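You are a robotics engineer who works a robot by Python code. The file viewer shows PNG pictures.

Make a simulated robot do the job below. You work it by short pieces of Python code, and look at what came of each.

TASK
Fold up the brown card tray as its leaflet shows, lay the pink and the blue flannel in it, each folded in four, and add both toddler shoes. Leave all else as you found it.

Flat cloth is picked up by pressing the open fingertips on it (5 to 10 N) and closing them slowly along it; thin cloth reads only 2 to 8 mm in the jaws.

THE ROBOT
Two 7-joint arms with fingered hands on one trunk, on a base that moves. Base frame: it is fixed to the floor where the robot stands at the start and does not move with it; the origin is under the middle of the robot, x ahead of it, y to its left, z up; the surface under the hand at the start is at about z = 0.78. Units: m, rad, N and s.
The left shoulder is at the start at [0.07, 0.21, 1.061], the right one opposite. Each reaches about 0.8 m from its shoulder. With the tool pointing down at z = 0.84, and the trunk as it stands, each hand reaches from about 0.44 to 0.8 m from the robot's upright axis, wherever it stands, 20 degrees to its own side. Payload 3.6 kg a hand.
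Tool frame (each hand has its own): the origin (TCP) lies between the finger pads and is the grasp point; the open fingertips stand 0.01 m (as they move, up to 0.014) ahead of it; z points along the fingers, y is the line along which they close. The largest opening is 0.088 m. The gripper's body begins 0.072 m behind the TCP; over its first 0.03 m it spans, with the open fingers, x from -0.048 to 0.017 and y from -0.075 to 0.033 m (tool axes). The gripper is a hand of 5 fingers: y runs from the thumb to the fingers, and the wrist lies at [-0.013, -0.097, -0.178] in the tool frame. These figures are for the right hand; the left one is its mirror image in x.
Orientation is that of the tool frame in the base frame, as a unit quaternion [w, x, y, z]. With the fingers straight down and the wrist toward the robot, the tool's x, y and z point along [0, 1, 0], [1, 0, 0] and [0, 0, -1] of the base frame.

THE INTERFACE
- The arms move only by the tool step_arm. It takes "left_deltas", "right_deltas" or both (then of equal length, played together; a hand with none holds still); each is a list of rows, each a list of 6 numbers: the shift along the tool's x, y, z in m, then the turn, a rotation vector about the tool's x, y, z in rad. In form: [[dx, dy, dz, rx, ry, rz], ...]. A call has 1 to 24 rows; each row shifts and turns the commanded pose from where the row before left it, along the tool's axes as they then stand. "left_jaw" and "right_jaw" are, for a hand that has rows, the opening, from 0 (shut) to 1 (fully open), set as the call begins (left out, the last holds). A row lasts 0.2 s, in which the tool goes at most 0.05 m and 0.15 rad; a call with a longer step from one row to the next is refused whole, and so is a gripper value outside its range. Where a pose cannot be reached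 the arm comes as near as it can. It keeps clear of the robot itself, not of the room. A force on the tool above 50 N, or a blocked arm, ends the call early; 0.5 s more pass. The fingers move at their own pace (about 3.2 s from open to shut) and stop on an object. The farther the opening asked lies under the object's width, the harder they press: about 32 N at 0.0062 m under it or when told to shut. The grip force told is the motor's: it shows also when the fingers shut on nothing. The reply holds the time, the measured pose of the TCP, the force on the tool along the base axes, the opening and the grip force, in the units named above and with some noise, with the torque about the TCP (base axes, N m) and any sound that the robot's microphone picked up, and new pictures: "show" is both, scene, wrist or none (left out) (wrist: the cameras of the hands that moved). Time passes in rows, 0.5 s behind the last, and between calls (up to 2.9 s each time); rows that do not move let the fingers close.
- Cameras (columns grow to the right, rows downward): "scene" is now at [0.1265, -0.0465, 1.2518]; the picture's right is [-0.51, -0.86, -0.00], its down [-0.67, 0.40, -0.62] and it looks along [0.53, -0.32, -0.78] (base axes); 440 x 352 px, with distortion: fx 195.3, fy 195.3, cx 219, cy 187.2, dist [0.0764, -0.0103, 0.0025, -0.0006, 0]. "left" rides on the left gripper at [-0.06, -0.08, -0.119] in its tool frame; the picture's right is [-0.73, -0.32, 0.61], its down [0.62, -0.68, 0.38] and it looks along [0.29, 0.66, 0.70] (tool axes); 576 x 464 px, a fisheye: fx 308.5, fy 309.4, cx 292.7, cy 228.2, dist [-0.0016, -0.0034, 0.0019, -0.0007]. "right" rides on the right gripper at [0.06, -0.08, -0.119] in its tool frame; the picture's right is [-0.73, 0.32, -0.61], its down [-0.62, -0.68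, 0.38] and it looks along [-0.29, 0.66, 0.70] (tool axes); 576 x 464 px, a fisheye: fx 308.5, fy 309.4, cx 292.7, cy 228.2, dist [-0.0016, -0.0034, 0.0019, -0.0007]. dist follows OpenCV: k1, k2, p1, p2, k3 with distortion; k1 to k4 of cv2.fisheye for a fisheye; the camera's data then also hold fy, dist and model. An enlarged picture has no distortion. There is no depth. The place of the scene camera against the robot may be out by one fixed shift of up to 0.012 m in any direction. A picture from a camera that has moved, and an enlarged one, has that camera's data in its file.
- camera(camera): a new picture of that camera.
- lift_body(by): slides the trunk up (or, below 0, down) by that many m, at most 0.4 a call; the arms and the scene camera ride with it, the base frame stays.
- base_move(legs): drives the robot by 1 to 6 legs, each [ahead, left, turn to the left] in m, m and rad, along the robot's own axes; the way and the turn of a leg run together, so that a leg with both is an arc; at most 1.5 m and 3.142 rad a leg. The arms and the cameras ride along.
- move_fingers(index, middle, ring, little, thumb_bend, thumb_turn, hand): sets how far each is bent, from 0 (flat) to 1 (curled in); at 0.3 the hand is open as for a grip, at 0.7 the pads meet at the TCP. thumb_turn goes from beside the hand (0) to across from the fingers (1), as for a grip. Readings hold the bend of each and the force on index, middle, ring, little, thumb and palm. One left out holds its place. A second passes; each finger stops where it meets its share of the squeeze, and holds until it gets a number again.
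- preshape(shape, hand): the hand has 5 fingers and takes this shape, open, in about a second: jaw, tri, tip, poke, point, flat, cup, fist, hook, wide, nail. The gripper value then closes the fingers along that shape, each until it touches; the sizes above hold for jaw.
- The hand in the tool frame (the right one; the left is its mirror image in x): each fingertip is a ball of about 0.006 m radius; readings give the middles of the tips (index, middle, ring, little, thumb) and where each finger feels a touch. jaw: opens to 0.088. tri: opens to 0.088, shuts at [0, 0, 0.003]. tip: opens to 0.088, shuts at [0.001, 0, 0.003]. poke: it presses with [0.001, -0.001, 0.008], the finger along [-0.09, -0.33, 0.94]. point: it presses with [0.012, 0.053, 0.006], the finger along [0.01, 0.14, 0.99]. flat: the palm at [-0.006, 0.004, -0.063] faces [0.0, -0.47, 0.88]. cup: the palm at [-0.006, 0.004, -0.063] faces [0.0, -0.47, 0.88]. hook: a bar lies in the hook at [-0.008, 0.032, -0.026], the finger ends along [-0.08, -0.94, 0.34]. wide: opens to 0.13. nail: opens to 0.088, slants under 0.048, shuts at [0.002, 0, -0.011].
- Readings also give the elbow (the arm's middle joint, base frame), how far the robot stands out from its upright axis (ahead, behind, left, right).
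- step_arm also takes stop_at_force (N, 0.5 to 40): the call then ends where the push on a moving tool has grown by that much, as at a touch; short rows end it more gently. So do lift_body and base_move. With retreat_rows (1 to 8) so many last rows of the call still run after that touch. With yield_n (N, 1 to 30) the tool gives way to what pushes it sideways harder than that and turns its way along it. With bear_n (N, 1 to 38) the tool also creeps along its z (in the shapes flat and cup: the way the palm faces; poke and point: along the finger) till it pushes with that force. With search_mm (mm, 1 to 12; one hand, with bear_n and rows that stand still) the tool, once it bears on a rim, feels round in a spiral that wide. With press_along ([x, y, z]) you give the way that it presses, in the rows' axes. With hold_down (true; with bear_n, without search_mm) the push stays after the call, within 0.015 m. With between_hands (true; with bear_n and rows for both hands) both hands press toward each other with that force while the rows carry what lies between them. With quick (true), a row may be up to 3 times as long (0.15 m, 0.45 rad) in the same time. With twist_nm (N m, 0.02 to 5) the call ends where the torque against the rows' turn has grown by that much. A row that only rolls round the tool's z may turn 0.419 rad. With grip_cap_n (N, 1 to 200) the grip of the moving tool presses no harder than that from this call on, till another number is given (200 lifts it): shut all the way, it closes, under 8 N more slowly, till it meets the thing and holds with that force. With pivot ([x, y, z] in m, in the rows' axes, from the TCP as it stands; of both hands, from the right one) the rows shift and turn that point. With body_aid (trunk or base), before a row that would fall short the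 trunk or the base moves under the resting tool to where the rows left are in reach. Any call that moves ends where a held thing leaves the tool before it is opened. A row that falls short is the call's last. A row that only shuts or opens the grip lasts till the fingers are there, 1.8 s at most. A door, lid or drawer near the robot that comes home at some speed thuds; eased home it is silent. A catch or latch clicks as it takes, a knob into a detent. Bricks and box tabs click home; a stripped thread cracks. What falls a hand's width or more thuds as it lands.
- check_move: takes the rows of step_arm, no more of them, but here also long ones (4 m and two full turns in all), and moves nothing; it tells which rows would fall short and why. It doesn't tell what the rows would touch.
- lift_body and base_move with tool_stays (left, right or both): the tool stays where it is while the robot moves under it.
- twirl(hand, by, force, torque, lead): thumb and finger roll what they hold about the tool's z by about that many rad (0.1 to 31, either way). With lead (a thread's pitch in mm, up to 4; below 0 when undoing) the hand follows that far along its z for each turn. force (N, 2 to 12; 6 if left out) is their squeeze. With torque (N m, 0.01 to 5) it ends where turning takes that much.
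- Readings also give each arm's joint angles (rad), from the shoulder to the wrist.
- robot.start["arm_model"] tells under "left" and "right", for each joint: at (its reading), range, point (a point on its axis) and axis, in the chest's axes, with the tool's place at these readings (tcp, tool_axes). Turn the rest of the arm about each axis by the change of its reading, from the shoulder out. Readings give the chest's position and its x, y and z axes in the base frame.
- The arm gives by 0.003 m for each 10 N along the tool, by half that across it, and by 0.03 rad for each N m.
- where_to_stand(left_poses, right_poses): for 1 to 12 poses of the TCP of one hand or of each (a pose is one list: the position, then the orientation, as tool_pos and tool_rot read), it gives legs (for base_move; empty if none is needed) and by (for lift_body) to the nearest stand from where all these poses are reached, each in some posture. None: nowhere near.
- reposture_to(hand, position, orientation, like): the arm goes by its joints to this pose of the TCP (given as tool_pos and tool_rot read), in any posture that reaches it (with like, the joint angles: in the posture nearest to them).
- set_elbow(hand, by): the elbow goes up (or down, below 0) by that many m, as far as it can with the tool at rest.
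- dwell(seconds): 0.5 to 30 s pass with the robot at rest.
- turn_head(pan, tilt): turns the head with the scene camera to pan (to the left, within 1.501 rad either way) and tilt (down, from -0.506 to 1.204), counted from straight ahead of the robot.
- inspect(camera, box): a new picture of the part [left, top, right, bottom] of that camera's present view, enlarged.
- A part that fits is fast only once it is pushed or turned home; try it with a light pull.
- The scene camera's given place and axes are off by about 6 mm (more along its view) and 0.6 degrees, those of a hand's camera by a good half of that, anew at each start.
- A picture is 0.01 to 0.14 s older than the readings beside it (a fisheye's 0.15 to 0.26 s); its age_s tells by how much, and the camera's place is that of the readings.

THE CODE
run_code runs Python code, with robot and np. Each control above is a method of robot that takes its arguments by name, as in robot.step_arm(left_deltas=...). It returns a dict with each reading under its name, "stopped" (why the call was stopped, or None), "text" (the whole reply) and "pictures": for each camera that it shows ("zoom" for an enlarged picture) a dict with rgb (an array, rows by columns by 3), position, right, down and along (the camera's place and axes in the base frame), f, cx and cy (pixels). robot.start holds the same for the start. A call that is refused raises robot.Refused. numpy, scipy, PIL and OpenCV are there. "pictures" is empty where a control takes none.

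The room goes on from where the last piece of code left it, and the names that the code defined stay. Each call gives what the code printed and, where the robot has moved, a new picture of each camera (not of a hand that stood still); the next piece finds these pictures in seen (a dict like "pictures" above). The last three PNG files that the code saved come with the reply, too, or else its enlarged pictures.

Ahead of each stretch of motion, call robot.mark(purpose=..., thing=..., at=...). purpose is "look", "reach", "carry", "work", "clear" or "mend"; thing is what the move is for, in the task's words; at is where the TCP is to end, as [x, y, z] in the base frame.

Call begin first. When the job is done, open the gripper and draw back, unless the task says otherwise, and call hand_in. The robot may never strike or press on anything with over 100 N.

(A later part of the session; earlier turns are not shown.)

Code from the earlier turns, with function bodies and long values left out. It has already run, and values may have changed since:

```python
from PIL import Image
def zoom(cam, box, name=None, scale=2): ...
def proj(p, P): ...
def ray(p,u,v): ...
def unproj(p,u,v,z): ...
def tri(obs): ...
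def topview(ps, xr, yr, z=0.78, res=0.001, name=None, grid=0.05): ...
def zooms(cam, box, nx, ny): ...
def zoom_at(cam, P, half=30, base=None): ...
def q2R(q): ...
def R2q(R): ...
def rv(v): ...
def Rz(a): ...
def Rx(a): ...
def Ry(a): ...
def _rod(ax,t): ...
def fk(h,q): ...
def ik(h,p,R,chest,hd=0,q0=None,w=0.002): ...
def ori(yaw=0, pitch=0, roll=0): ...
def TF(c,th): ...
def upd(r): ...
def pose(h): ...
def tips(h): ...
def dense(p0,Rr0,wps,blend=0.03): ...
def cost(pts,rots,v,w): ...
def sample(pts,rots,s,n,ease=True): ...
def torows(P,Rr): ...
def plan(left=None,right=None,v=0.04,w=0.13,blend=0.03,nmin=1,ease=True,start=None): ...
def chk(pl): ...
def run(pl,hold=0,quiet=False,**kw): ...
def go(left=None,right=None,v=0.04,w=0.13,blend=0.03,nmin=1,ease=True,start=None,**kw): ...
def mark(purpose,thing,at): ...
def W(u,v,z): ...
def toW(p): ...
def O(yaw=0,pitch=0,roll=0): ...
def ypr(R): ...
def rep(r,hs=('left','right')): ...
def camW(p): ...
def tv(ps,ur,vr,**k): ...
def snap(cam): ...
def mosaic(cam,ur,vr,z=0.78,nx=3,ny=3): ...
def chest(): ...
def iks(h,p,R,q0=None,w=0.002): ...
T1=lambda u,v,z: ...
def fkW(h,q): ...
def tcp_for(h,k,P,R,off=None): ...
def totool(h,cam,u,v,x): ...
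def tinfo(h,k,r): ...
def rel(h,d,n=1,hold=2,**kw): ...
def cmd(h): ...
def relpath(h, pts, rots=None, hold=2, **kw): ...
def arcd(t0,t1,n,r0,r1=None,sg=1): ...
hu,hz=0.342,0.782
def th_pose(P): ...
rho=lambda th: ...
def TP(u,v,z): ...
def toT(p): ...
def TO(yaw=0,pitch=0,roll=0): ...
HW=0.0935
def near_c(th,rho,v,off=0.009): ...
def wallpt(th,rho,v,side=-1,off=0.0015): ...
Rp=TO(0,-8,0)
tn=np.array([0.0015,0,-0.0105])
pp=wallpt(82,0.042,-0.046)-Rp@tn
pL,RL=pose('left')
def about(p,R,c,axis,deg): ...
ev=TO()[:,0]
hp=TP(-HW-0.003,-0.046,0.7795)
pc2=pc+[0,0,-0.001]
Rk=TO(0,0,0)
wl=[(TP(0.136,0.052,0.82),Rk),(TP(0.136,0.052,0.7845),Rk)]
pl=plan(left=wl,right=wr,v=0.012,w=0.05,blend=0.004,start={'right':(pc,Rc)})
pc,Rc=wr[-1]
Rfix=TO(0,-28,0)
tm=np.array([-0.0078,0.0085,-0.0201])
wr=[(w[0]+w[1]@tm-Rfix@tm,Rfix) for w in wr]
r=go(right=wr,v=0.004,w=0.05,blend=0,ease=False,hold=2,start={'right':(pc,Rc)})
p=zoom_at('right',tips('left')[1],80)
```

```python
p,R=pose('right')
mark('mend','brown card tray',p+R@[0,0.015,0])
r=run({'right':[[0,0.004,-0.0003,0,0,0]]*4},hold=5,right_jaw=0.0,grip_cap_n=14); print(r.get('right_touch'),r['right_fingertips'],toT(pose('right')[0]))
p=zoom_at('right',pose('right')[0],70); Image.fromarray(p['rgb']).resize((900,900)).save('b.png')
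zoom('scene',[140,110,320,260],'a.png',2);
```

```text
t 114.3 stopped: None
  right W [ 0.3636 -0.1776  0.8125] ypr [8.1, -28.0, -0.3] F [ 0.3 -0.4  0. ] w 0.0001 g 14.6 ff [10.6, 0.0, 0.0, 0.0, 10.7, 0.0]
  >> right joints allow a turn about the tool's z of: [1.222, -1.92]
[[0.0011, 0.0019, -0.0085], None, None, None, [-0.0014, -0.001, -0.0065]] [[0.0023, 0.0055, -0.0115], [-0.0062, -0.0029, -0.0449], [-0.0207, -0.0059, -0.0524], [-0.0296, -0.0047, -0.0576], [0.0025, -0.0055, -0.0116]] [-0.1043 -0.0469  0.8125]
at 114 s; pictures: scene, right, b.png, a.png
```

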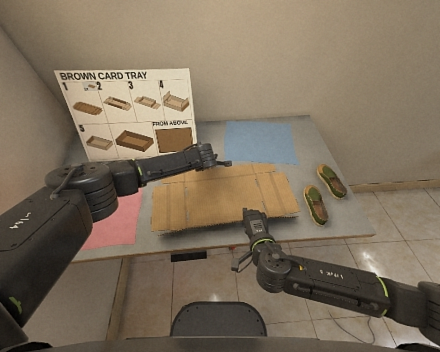

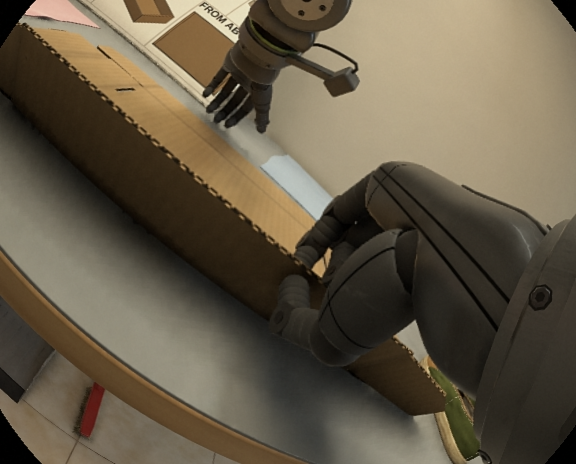

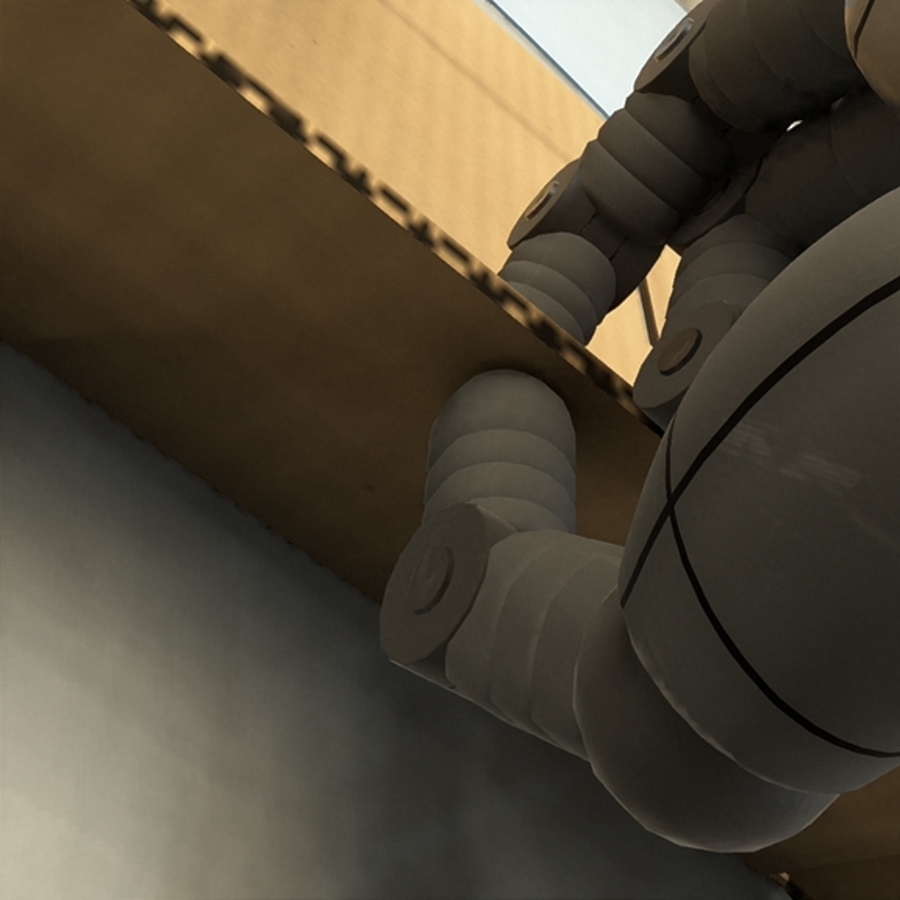

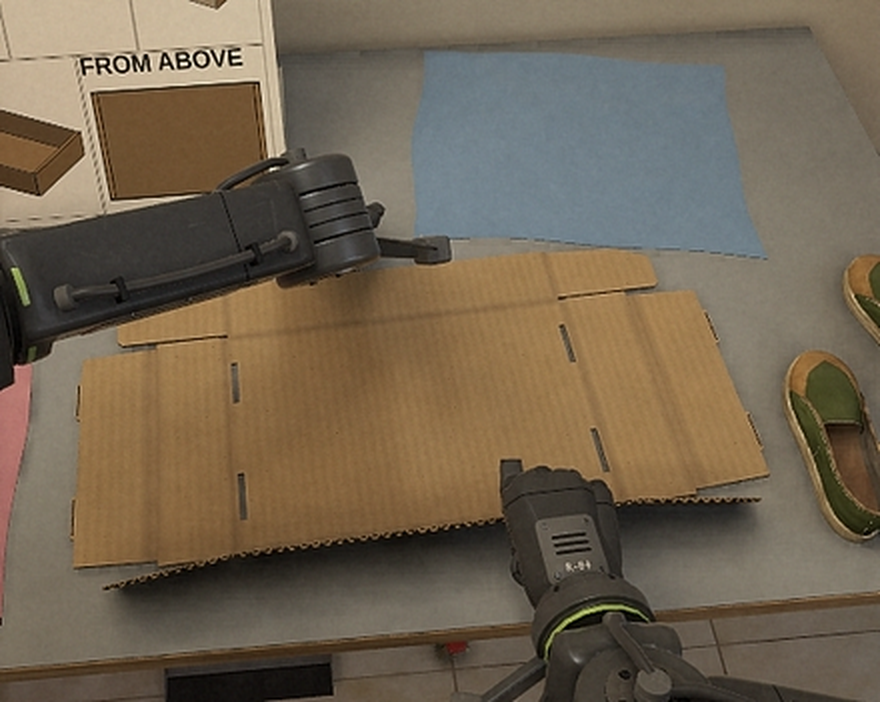

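```python
pc,Rc=pose('right'); tn=np.array([0.002,0,-0.008])
P0=pc+Rc@tn; d=(P0-hp)/np.linalg.norm(P0-hp); print(toT(P0))
wr=[]
for a in np.linspace(0,15,6):
    Pn,_=about(P0-0.002*d,Rc,hp,ev,-a); Rr=rv(ev*np.radians(-a*0.6))@Rc; wr.append((Pn-Rr@tn,Rr))
pl=plan(right=wr,v=0.003,w=0.05,blend=0,ease=False); chk(pl)
mark('work','brown card tray',wr[-1][0])
r=run(pl,hold=2); print(r.get('right_touch'),r['right_mean force'])
zoom('scene',[140,110,320,260],'a.png',2)
p=zoom_at('right',tips('left')[1],80); Image.fromarray(p['rgb']).resize((900,900)).save('b.png')
```

```text
[-0.1081 -0.0449  0.8196]
4 rows; every row is in reach
right fingertips at the last pose, as now bent (base frame): [[0.3, -0.257, 0.82], [0.27, -0.264, 0.842], [0.263, -0.277, 0.845], [0.259, -0.286, 0.85], [0.29, -0.257, 0.814]]
t 115.7 stopped: None
  right W [ 0.3562 -0.1789  0.809 ] ypr [7.9, -37.3, -0.1] F [ 0.9 -0.9  3. ] w 0.0001 g 13.8 ff [12.3, 0.1, 0.1, 0.1, 10.5, 0.0]
  >> right joints allow a turn about the tool's z of: [1.396, -2.269]
[[0.001, 0.0017, -0.0072], None, None, None, [-0.0007, -0.0007, -0.0071]] [0.86, -0.74, 3.23]
at 116 s; pictures: scene, right, a.png, b.png
```

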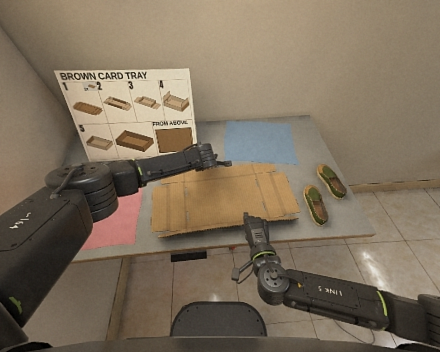

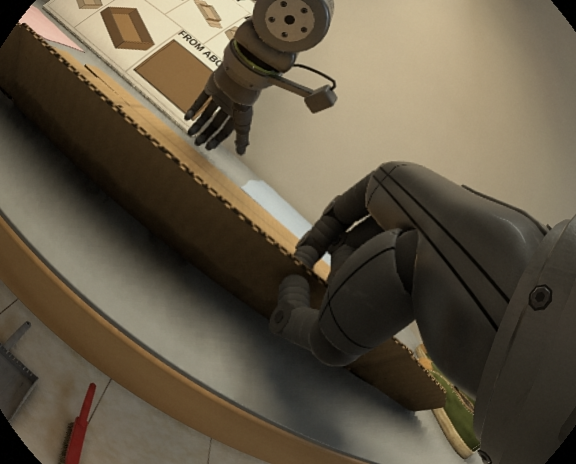

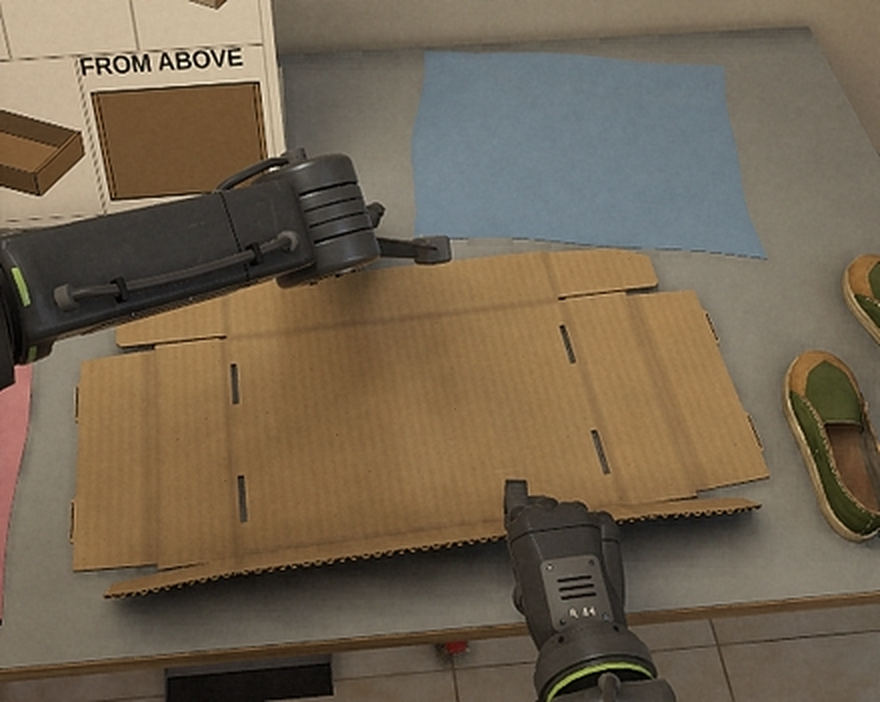

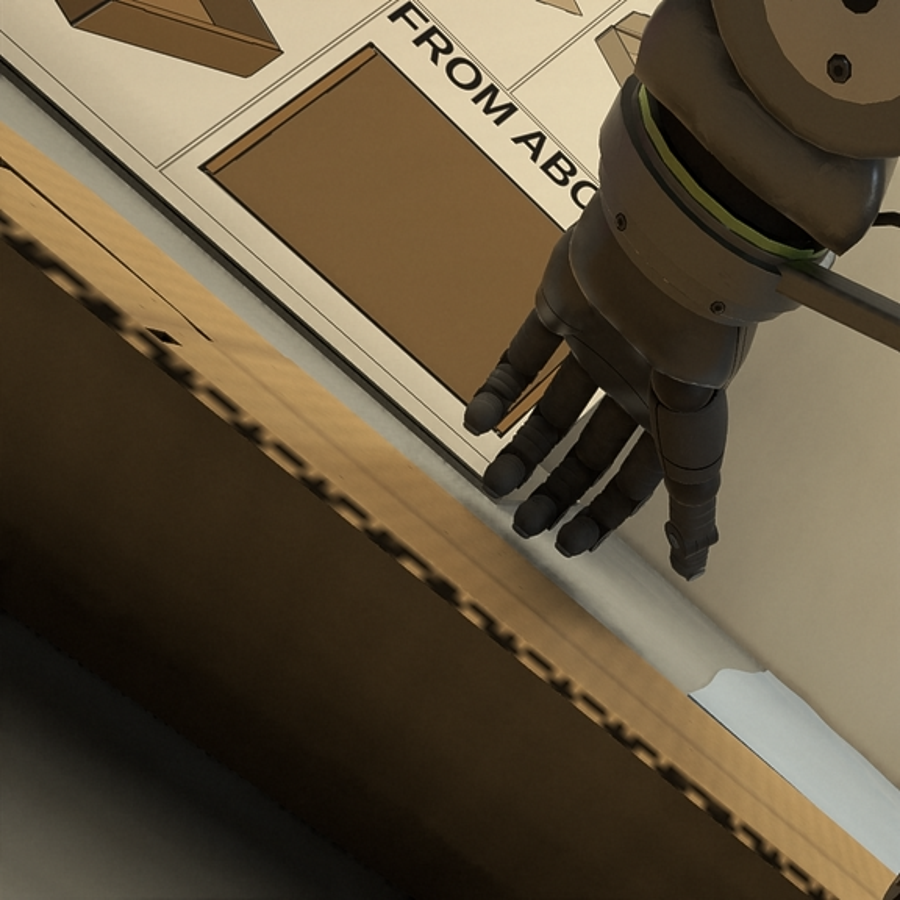

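```python
M=mosaic('left',(0.52,0.66),(-0.25,0.12),nx=3,ny=3)
tv(M,(0.45,0.68),(-0.36,0.17),res=0.0005,name='a.png',z=0.7825,grid=0.02)
Mb=mosaic('scene',(0.27,0.62),(-0.42,0.16),nx=4,ny=2)
tv(Mb,(0.28,0.68),(-0.36,0.17),res=0.0005,name='b.png',z=0.7825,grid=0.02)
r=upd(robot.dwell(seconds=0.5)); print(toW(r['right_mean force']),toW(r['right_ft_torque']))
```

```text
[ 0.7502 -1.1305  3.02  ] [0.0968 0.0658 0.04  ]
at 116 s; pictures: scene, a.png, b.png
```

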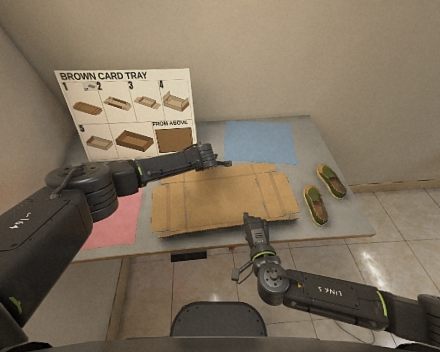

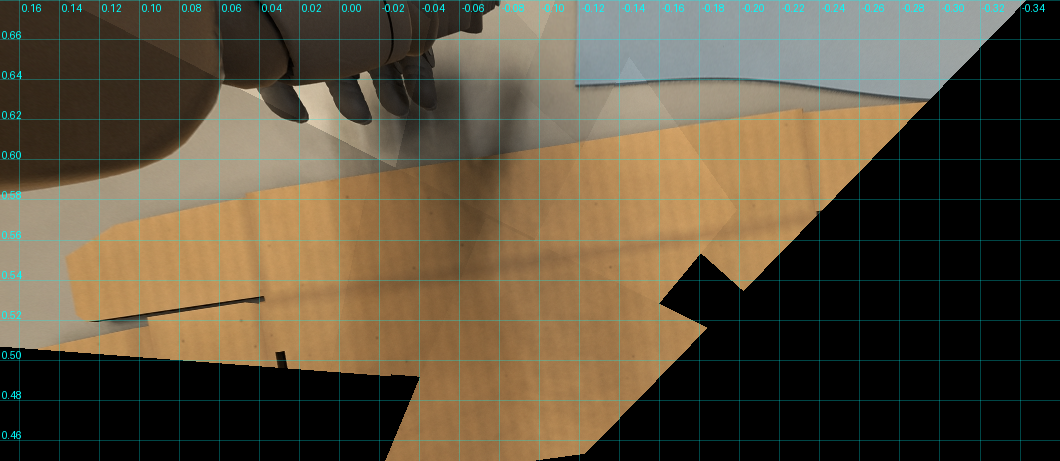

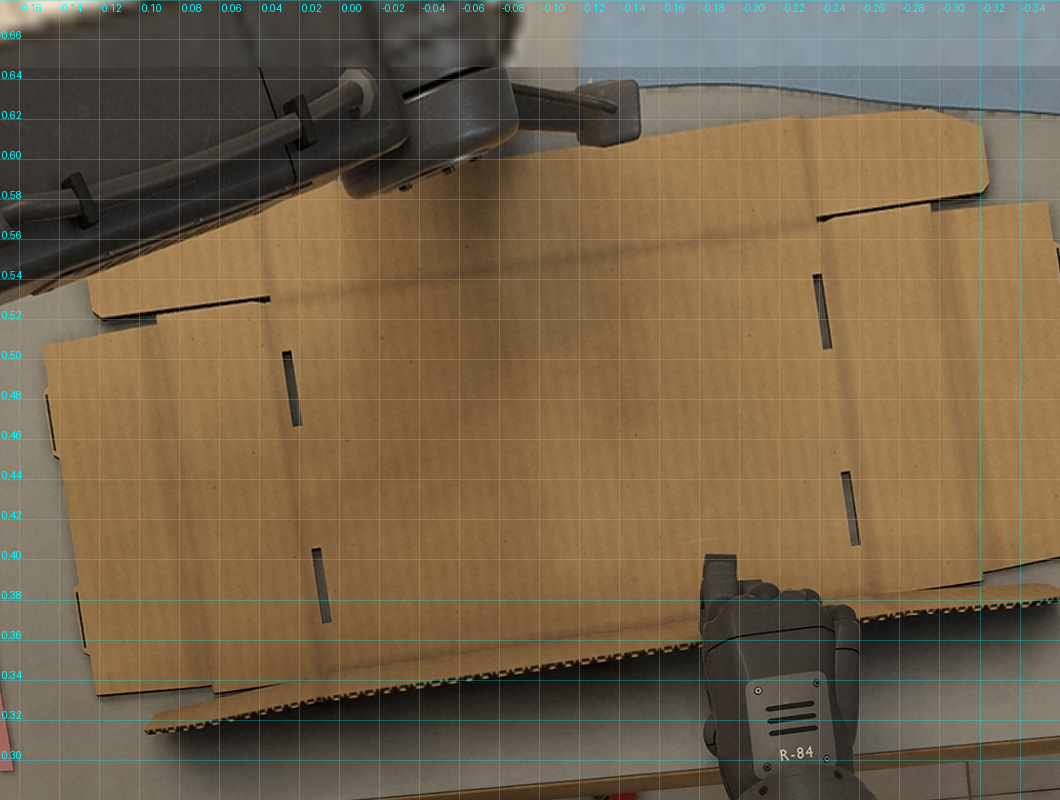

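```python
TR=dict(c=np.array([0.4555,-0.1158]),a=8.3)
ev=TO()[:,0]; hp=TP(-HW-0.003,-0.05,0.7795)
pc,Rc=wr[-1]; P0=pc+Rc@tn; d=(P0-hp)/np.linalg.norm(P0-hp)
wr=[]
for a in np.linspace(3,9,3):
    Pn,_=about(P0-0.0007*d,Rc,hp,ev,-a); Rr=rv(ev*np.radians(-a*0.5))@Rc; wr.append((Pn-Rr@tn,Rr))
r=go(right=wr,v=0.003,w=0.05,blend=0,ease=False,hold=2,start={'right':(pc,Rc)}); print(toW(r['right_mean force']),toW(r['right_ft_torque']))
M=mosaic('left',(0.52,0.66),(-0.25,0.12),nx=3,ny=3)
tv(M,(0.45,0.68),(-0.36,0.17),res=0.0005,name='a.png',z=0.7825,grid=0.02)
zoom('scene',[140,110,320,260],'b.png',2)
p=zoom_at('right',tips('left')[1],80); Image.fromarray(p['rgb']).resize((900,900)).save('c.png')
```

```text
t 117.3 stopped: None
  right W [ 0.3517 -0.1798  0.8059] ypr [7.7, -41.8, -0.0] F [-0.  -1.9  4.5] w 0.0 g 14.2 ff [12.7, 0.0, 0.1, 0.0, 10.4, 0.0]
  >> right joints allow a turn about the tool's z of: [1.571, -4.363]
[ 0.3766 -1.0806  4.66  ] [0.0896 0.0536 0.04  ]
at 117 s; pictures: scene, right, a.png, b.png, c.png
```

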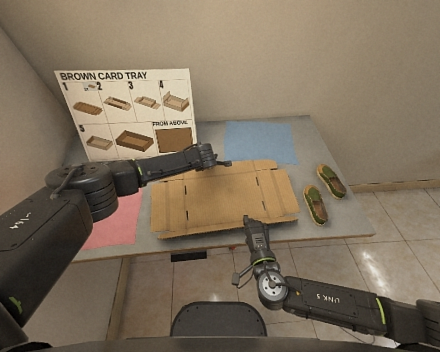

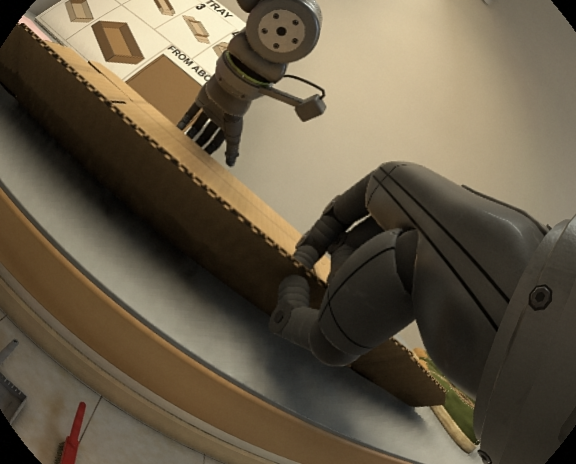

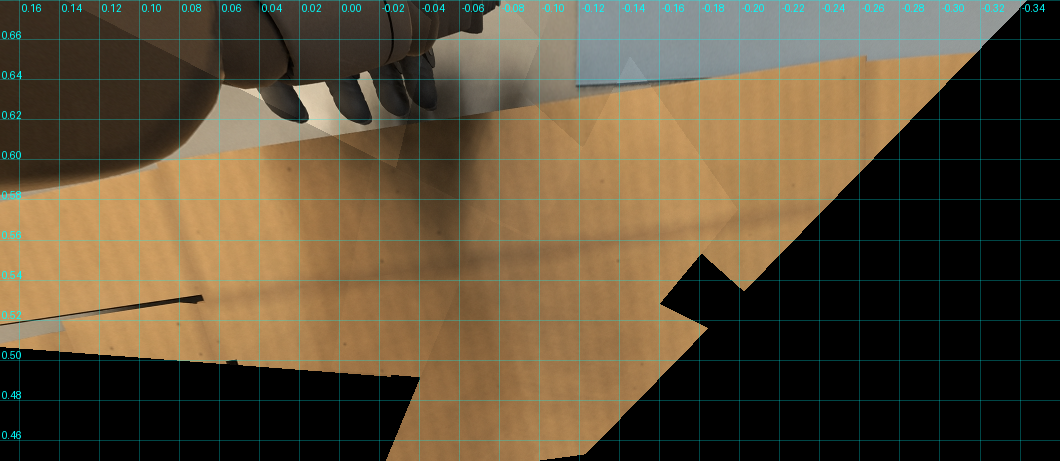

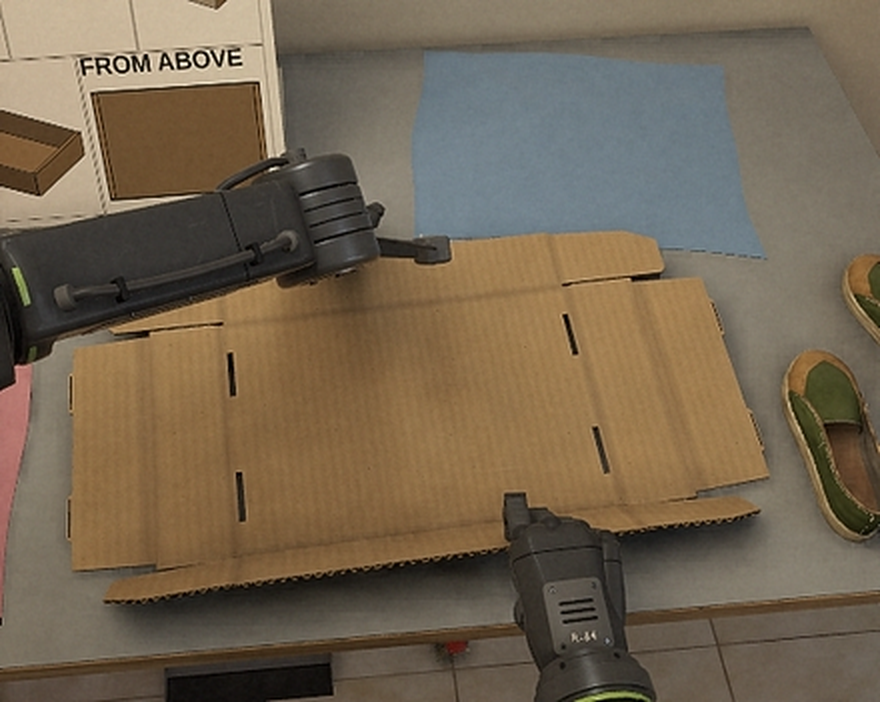

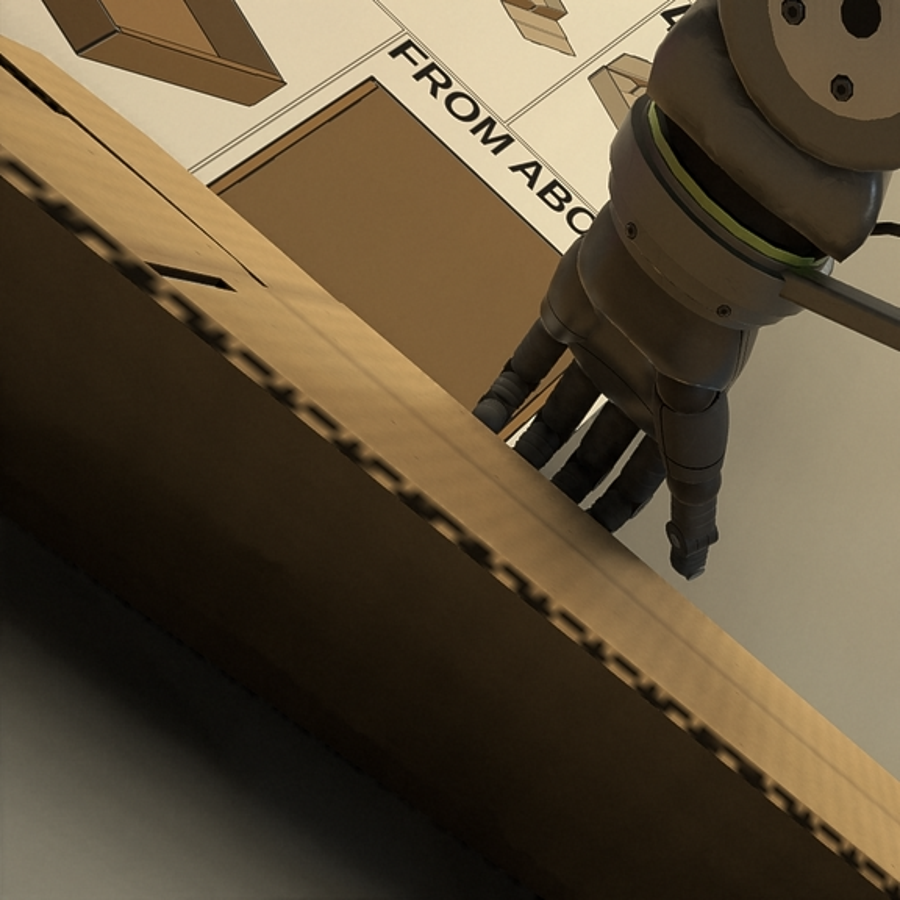

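```python
r=upd(robot.move_fingers(little=0.25,hand='left')); print(r['left_fingertips'])
Rk=TO(0,0,0)
tg=TP(0.1085,0.049,0.7812)
mark('reach','far long wall of the tray',tg)
r=go(left=[(TP(0.138,0.049,0.7812),Rk),(tg,Rk)],v=0.008,blend=0.002,ease=False,hold=1); print(toT(tips('left')),r.get('left_touch'))
zoom('left',[120,90,400,340],'a.png');
```

```text
[[-0.0064, 0.0278, -0.0144], [0.0086, 0.0307, -0.0093], [0.0231, 0.0261, -0.0124], [0.0376, 0.0266, -0.0135], [-0.0411, 0.0406, -0.0344]]
t 120.6 stopped: None
  left W [ 0.5558 -0.0521  0.7814] ypr [8.3, -0.0, -0.2] F [ 0.3  0.5 -0.1] w 0.0272 g 0.0 ff [0.0, 0.0, 0.1, 0.1, 0.0, 0.0]
  >> left joints allow a turn about the tool's z of: [0.873, -1.047]
[[0.1362 0.0422 0.7958]
 [0.1391 0.0572 0.7907]
 [0.1345 0.0717 0.7937]
 [0.1631 0.0896 0.8027]
 [0.149  0.0076 0.8159]] None
at 121 s; pictures: scene, left, a.png
```

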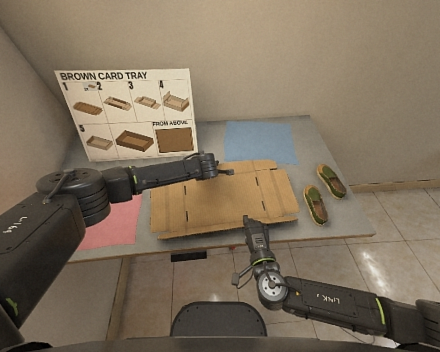

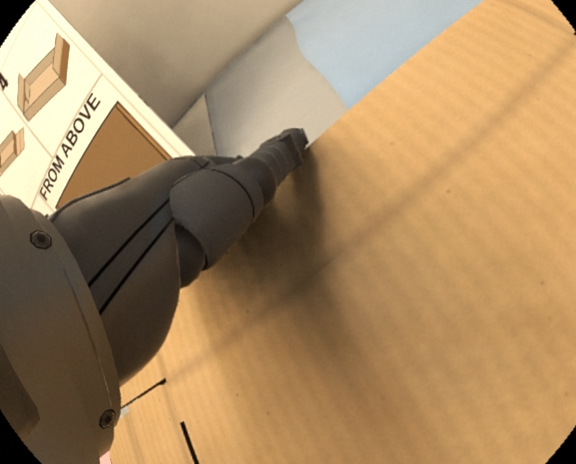

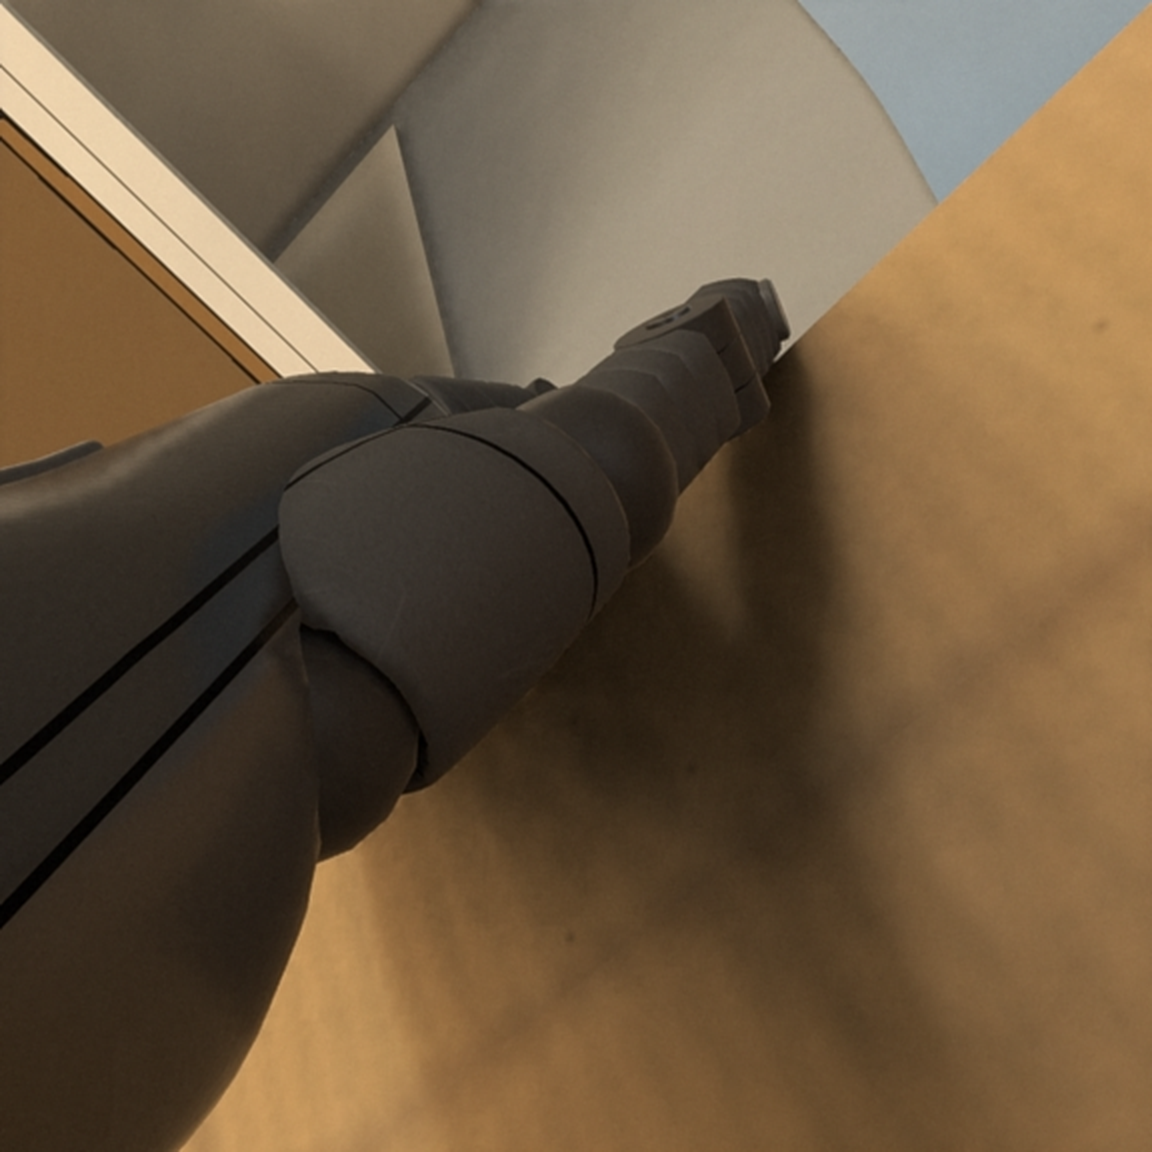

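```python
pc,Rc=wr[-1]; P0=pc+Rc@tn; d=(P0-hp)/np.linalg.norm(P0-hp)
wb=[]
for a in np.linspace(5,31,6):
    Pn,_=about(P0+0.0008*d*a/31,Rc,hp,ev,a); Rr=rv(ev*np.radians(a*0.85))@Rc; wb.append((Pn-Rr@tn,Rr))
mark('work','near long wall of the tray',wb[-1][0])
r=go(right=wb,v=0.006,w=0.1,blend=0,ease=False,hold=1,start={'right':(pc,Rc)}); print(r['left_finger forces'],toT(pose('right')[0]))
Rhold=TO(85,0,0)
p,R=pose('right')
wps=[(p+R@[0,0,-0.04],R),(TP(-0.05,-0.07,0.868),TO(45,-5,0)),(TP(-0.002,-0.078,0.85),Rhold),(TP(-0.002,-0.078,0.806),Rhold)]
pl=plan(right=wps,blend=0.012); chk(pl)
```

```text
t 122.4 stopped: None
  right W [ 0.3664 -0.1773  0.8124] ypr [7.8, -15.3, -0.1] F [-2.8 -1.7  6.2] w 0.0012 g 14.1 ff [12.6, 0.1, 0.0, 0.0, 13.3, 0.1]
  >> right joints allow a turn about the tool's z of: [0.873, -1.571]
[0.6, 0.1, 0.8, 0.0, 0.1, 0.0] [-0.0971 -0.048   0.8124]
15 rows; every row is in reach
right fingertips at the last pose, as now bent (base frame): [[0.401, -0.296, 0.815], [0.41, -0.305, 0.853], [0.423, -0.309, 0.859], [0.433, -0.311, 0.863], [0.4, -0.307, 0.816]]
at 122 s; pictures: scene, right
```

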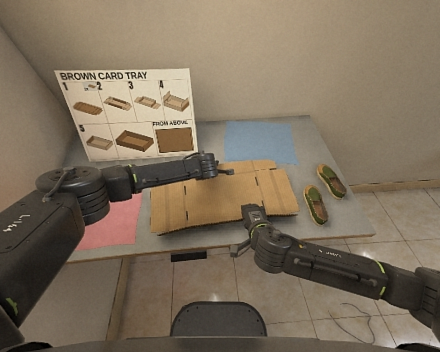

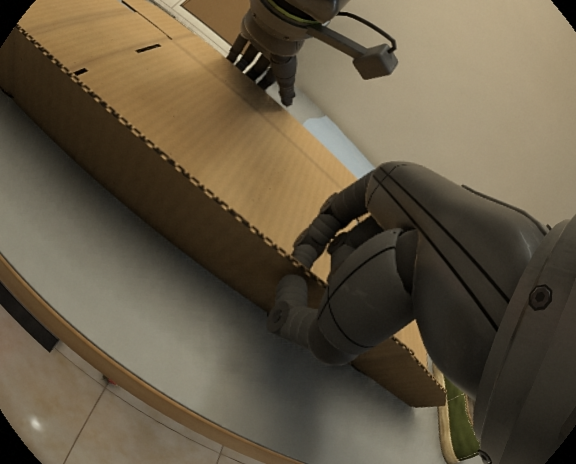

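```python
mark('reach','base of the tray',TP(-0.002,-0.078,0.79))
r=run({'right':[[0.]*6]*3+pl['right']},right_jaw=1.0,grip_cap_n=200); print(toT(tips('right')),r['left_finger forces'])
p,R=pose('right')
mark('work','base of the tray',TP(-0.002,-0.078,0.788))
r=run(plan(right=[(p+[0,0,-0.016],R)],v=0.005,ease=False),hold=7,bear_n=28,hold_down=True); print(toT(tips('right')),r.get('right_touch'),r['left_finger forces'],r['left_ft_force'])
Mb=mosaic('scene',(0.27,0.62),(-0.42,0.16),nx=4,ny=2)
tv(Mb,(0.28,0.68),(-0.43,0.17),res=0.0005,name='a.png',z=0.7825,grid=0.02)
zoom('right',[0,0,576,464],'b.png');
```

```text
t 132.2 stopped: None
  right W [ 0.465  -0.1936  0.8044] ypr [93.3, 0.2, -0.0] F [ 0.3 -0.4  0.4] w 0.0805 g 0.0 ff [0.0, 0.1, 0.0, 0.0, 0.0, 0.0]
  >> right joints allow a turn about the tool's z of: [0.524, -1.047]
[[ 0.0031 -0.0306  0.8019]
 [ 0.0059 -0.0818  0.8436]
 [ 0.0182 -0.0858  0.8508]
 [ 0.0274 -0.0875  0.8564]
 [-0.0065 -0.1291  0.8047]] [0.1, 0.0, 0.0, 0.1, 0.0, 0.0]
t 135.1 stopped: None
  right W [ 0.4661 -0.1936  0.7878] ypr [93.3, 0.2, -0.3] F [-1.4 -5.9 27.3] w 0.0814 g 0.1 ff [14.7, 0.0, 0.1, 0.1, 12.4, 0.0]
  >> right joints allow a turn about the tool's z of: [0.524, -0.873]
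[[ 0.0039 -0.0287  0.7862]
 [ 0.0068 -0.0819  0.827 ]
 [ 0.0191 -0.0859  0.8343]
 [ 0.0283 -0.0876  0.84  ]
 [-0.0049 -0.1301  0.7881]] [[0.0023, 0.0525, 0.0051], None, None, None, [0.0027, -0.056, 0.0057]] [4.7, 0.0, 2.7, 0.0, 0.1, 0.1] [0.0, 0.5, -7.6]
at 137 s; pictures: scene, right, a.png, b.png
```

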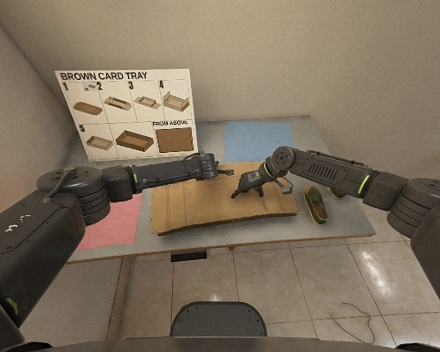

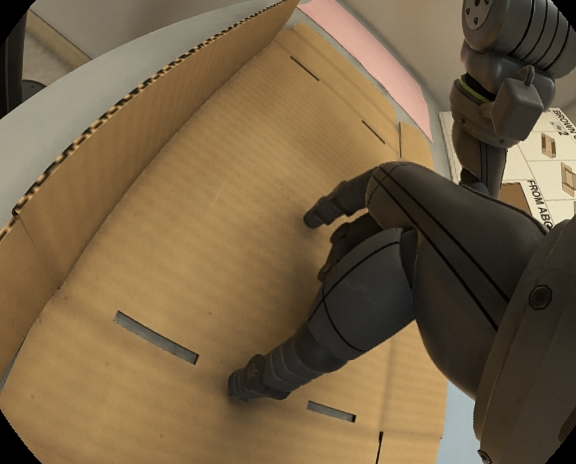

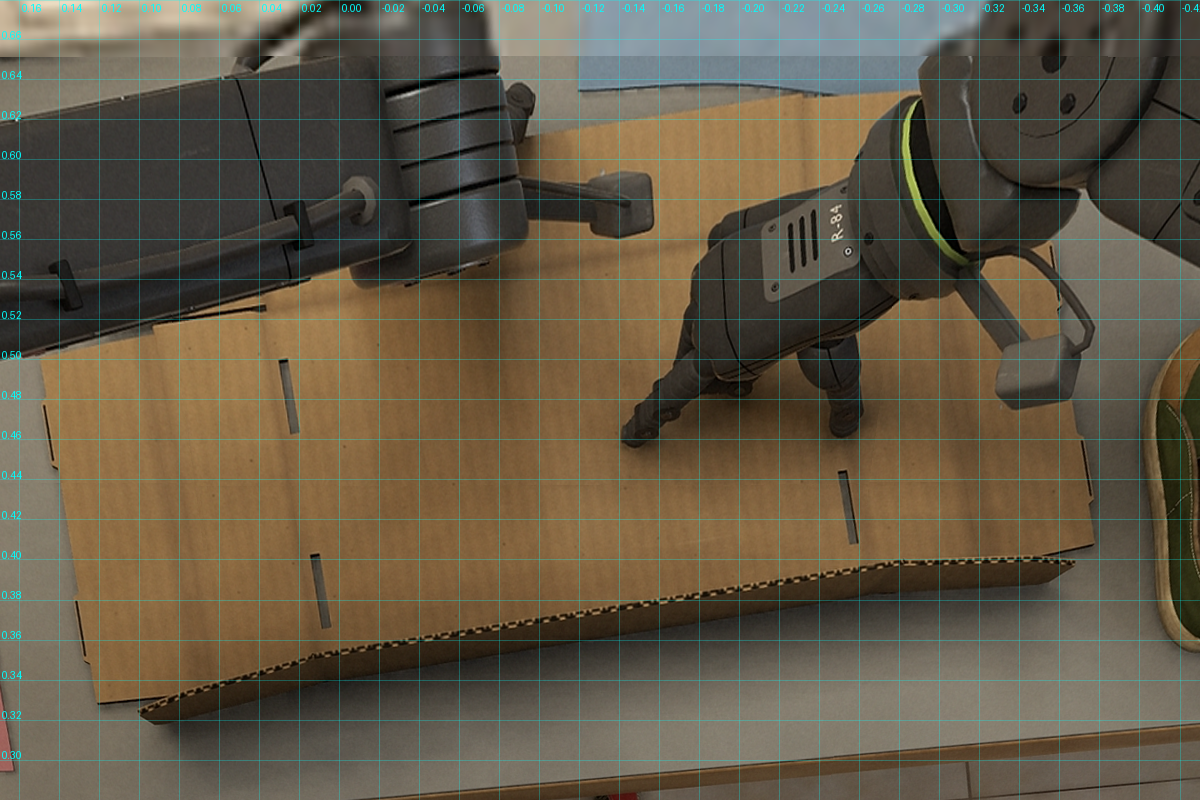

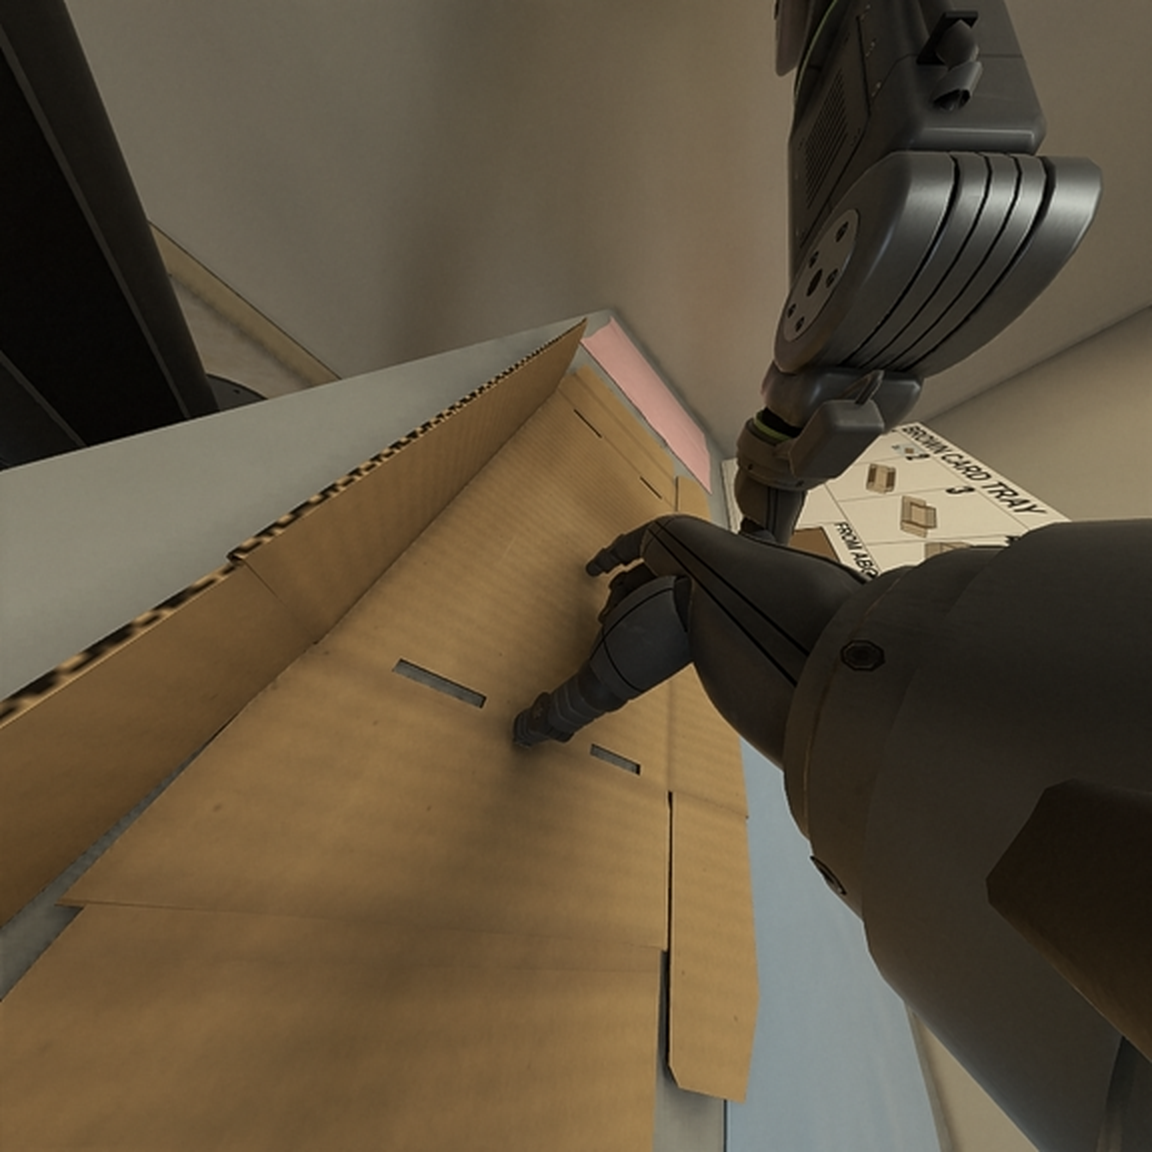

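```python
TR=dict(c=np.array([0.4539,-0.1143]),a=9.05)
Rk=TO(0,0,0); tk=np.array([0.008,0.027,-0.0135])
def far_c(th,rho,v,off=0.008):
    t=np.radians(th); return TP(HW+rho*np.cos(t)+off*np.sin(t),v,hz+rho*np.sin(t)-off*np.cos(t))
p,R=pose('left'); print(toT(p+R@tk))
v0=toT(p+R@tk)[1]
wl=[(far_c(t,0.0445,v0)-Rk@tk,Rk) for t in np.linspace(32,100,9)]
pl=plan(left=wl,v=0.008,blend=0,ease=False,start={'left':cmd('left')}); chk(pl)
mark('work','far long wall of the tray',far_c(145,0.0445,v0)-Rk@tk)
r=run(pl,hold=1); print(toT(tips('left')),r['right_ft_force'],r['right_tool_pos'])
Mb=mosaic('scene',(0.27,0.62),(-0.42,0.16),nx=4,ny=2)
tv(Mb,(0.28,0.68),(-0.43,0.17),res=0.0005,name='a.png',z=0.7825,grid=0.02)
```

```text
[0.1368 0.0535 0.7928]
8 rows; every row is in reach
left fingertips at the last pose, as now bent (base frame): [[0.509, -0.192, 0.827], [0.514, -0.177, 0.823], [0.51, -0.161, 0.826], [0.535, -0.148, 0.832], [0.519, -0.228, 0.849]]
t 141.2 stopped: None
  left W [ 0.5136 -0.058   0.8149] ypr [9.0, -0.4, 0.3] F [ 5.7  2.3 -3.6] w 0.027 g 2.7 ff [2.7, 0.2, 2.9, 0.0, 0.0, 0.1]
  >> left joints allow a turn about the tool's z of: [1.047, -1.396]
[[0.098  0.0389 0.8279]
 [0.0985 0.0548 0.8244]
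 [0.0972 0.07   0.8268]
 [0.1189 0.0865 0.8342]
 [0.1082 0.0049 0.8494]] [-3.7, -2.6, 28.4] [0.4037, -0.2999, 0.7876]
at 142 s; pictures: scene, left, a.png
```

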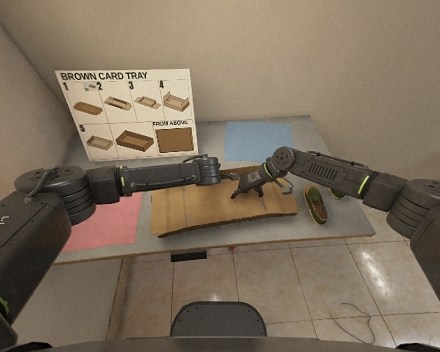

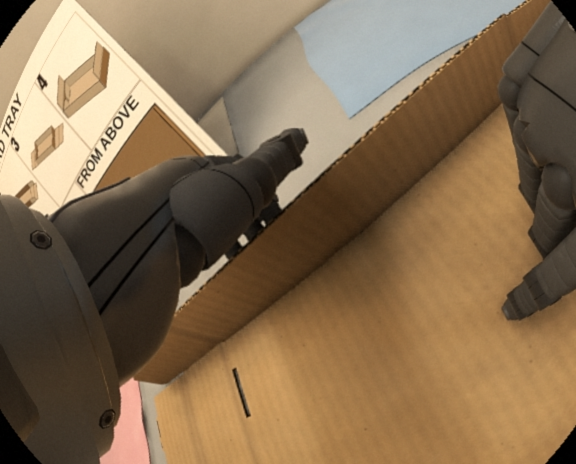

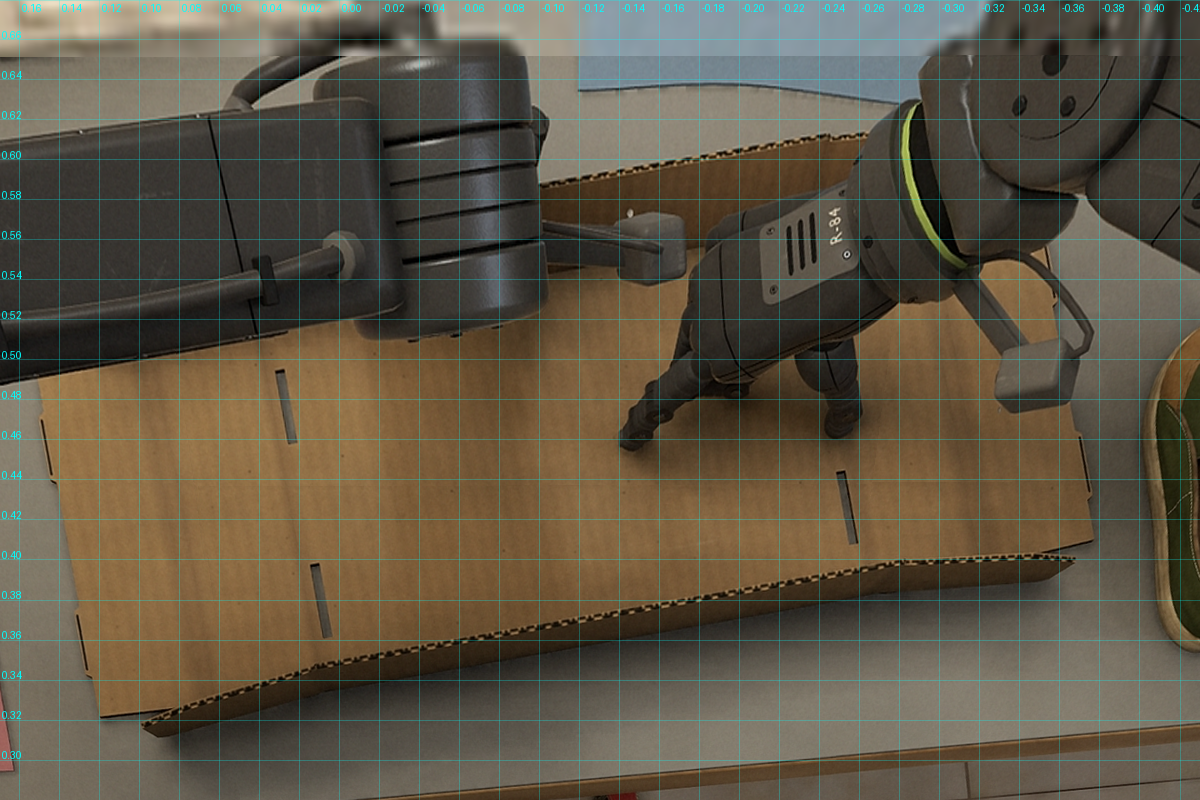

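```python
lastL=wl[-1]
TR=dict(c=np.array([0.4513,-0.1135]),a=10.0)
wl=[(far_c(t,0.0455,v0)-Rk@tk,Rk) for t in np.linspace(108,140,5)]
r=go(left=wl,v=0.008,blend=0,ease=False,start={'left':lastL}); lastL=wl[-1]; print(toT(tips('left'))[:3].mean(0))
wl=[(far_c(t,0.0455,v0)-Rk@tk,Rk) for t in np.linspace(144,160,5)]
r=go(left=wl,v=0.002,blend=0,ease=False,start={'left':lastL},stop_at_force=8,hold=2); print(toT(tips('left'))[:3].mean(0),r.get('left_touch'))
Mb=mosaic('scene',(0.27,0.62),(-0.42,0.16),nx=4,ny=2)
tv(Mb,(0.28,0.68),(-0.43,0.17),res=0.0005,name='a.png',z=0.7825,grid=0.02)
```

```text
t 145.5 stopped: None
  left W [ 0.4807 -0.062   0.8073] ypr [8.9, -0.9, 0.4] F [6.  0.8 2.5] w 0.0268 g 2.9 ff [1.0, 3.1, 1.5, 0.0, 0.1, 0.1]
  >> left joints allow a turn about the tool's z of: [1.222, -1.396]
[0.0686 0.0536 0.8192]
t 147.4 stopped: stopped in row 6 (left hand): the force on the tool changed by as much as was asked; the commanded pose now lies on the row's line, as far along as the tool got
  left W [ 0.4799 -0.0623  0.8069] ypr [9.1, -1.2, 0.5] F [4.8 1.2 2.1] w 0.0269 g 2.9 ff [0.0, 3.5, 1.3, 0.0, 0.0, 0.1]
  >> left joints allow a turn about the tool's z of: [1.222, -1.396] | stopped in row 6 (left hand): the force on the tool changed by as much as was asked; the commanded pose now lies on the row's line, as far along as the tool got
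[0.0661 0.0535 0.8197] [None, [0.0051, 0.0272, -0.004], [0.0269, 0.0255, -0.0052], None, None]
at 148 s; pictures: scene, left, a.png
```

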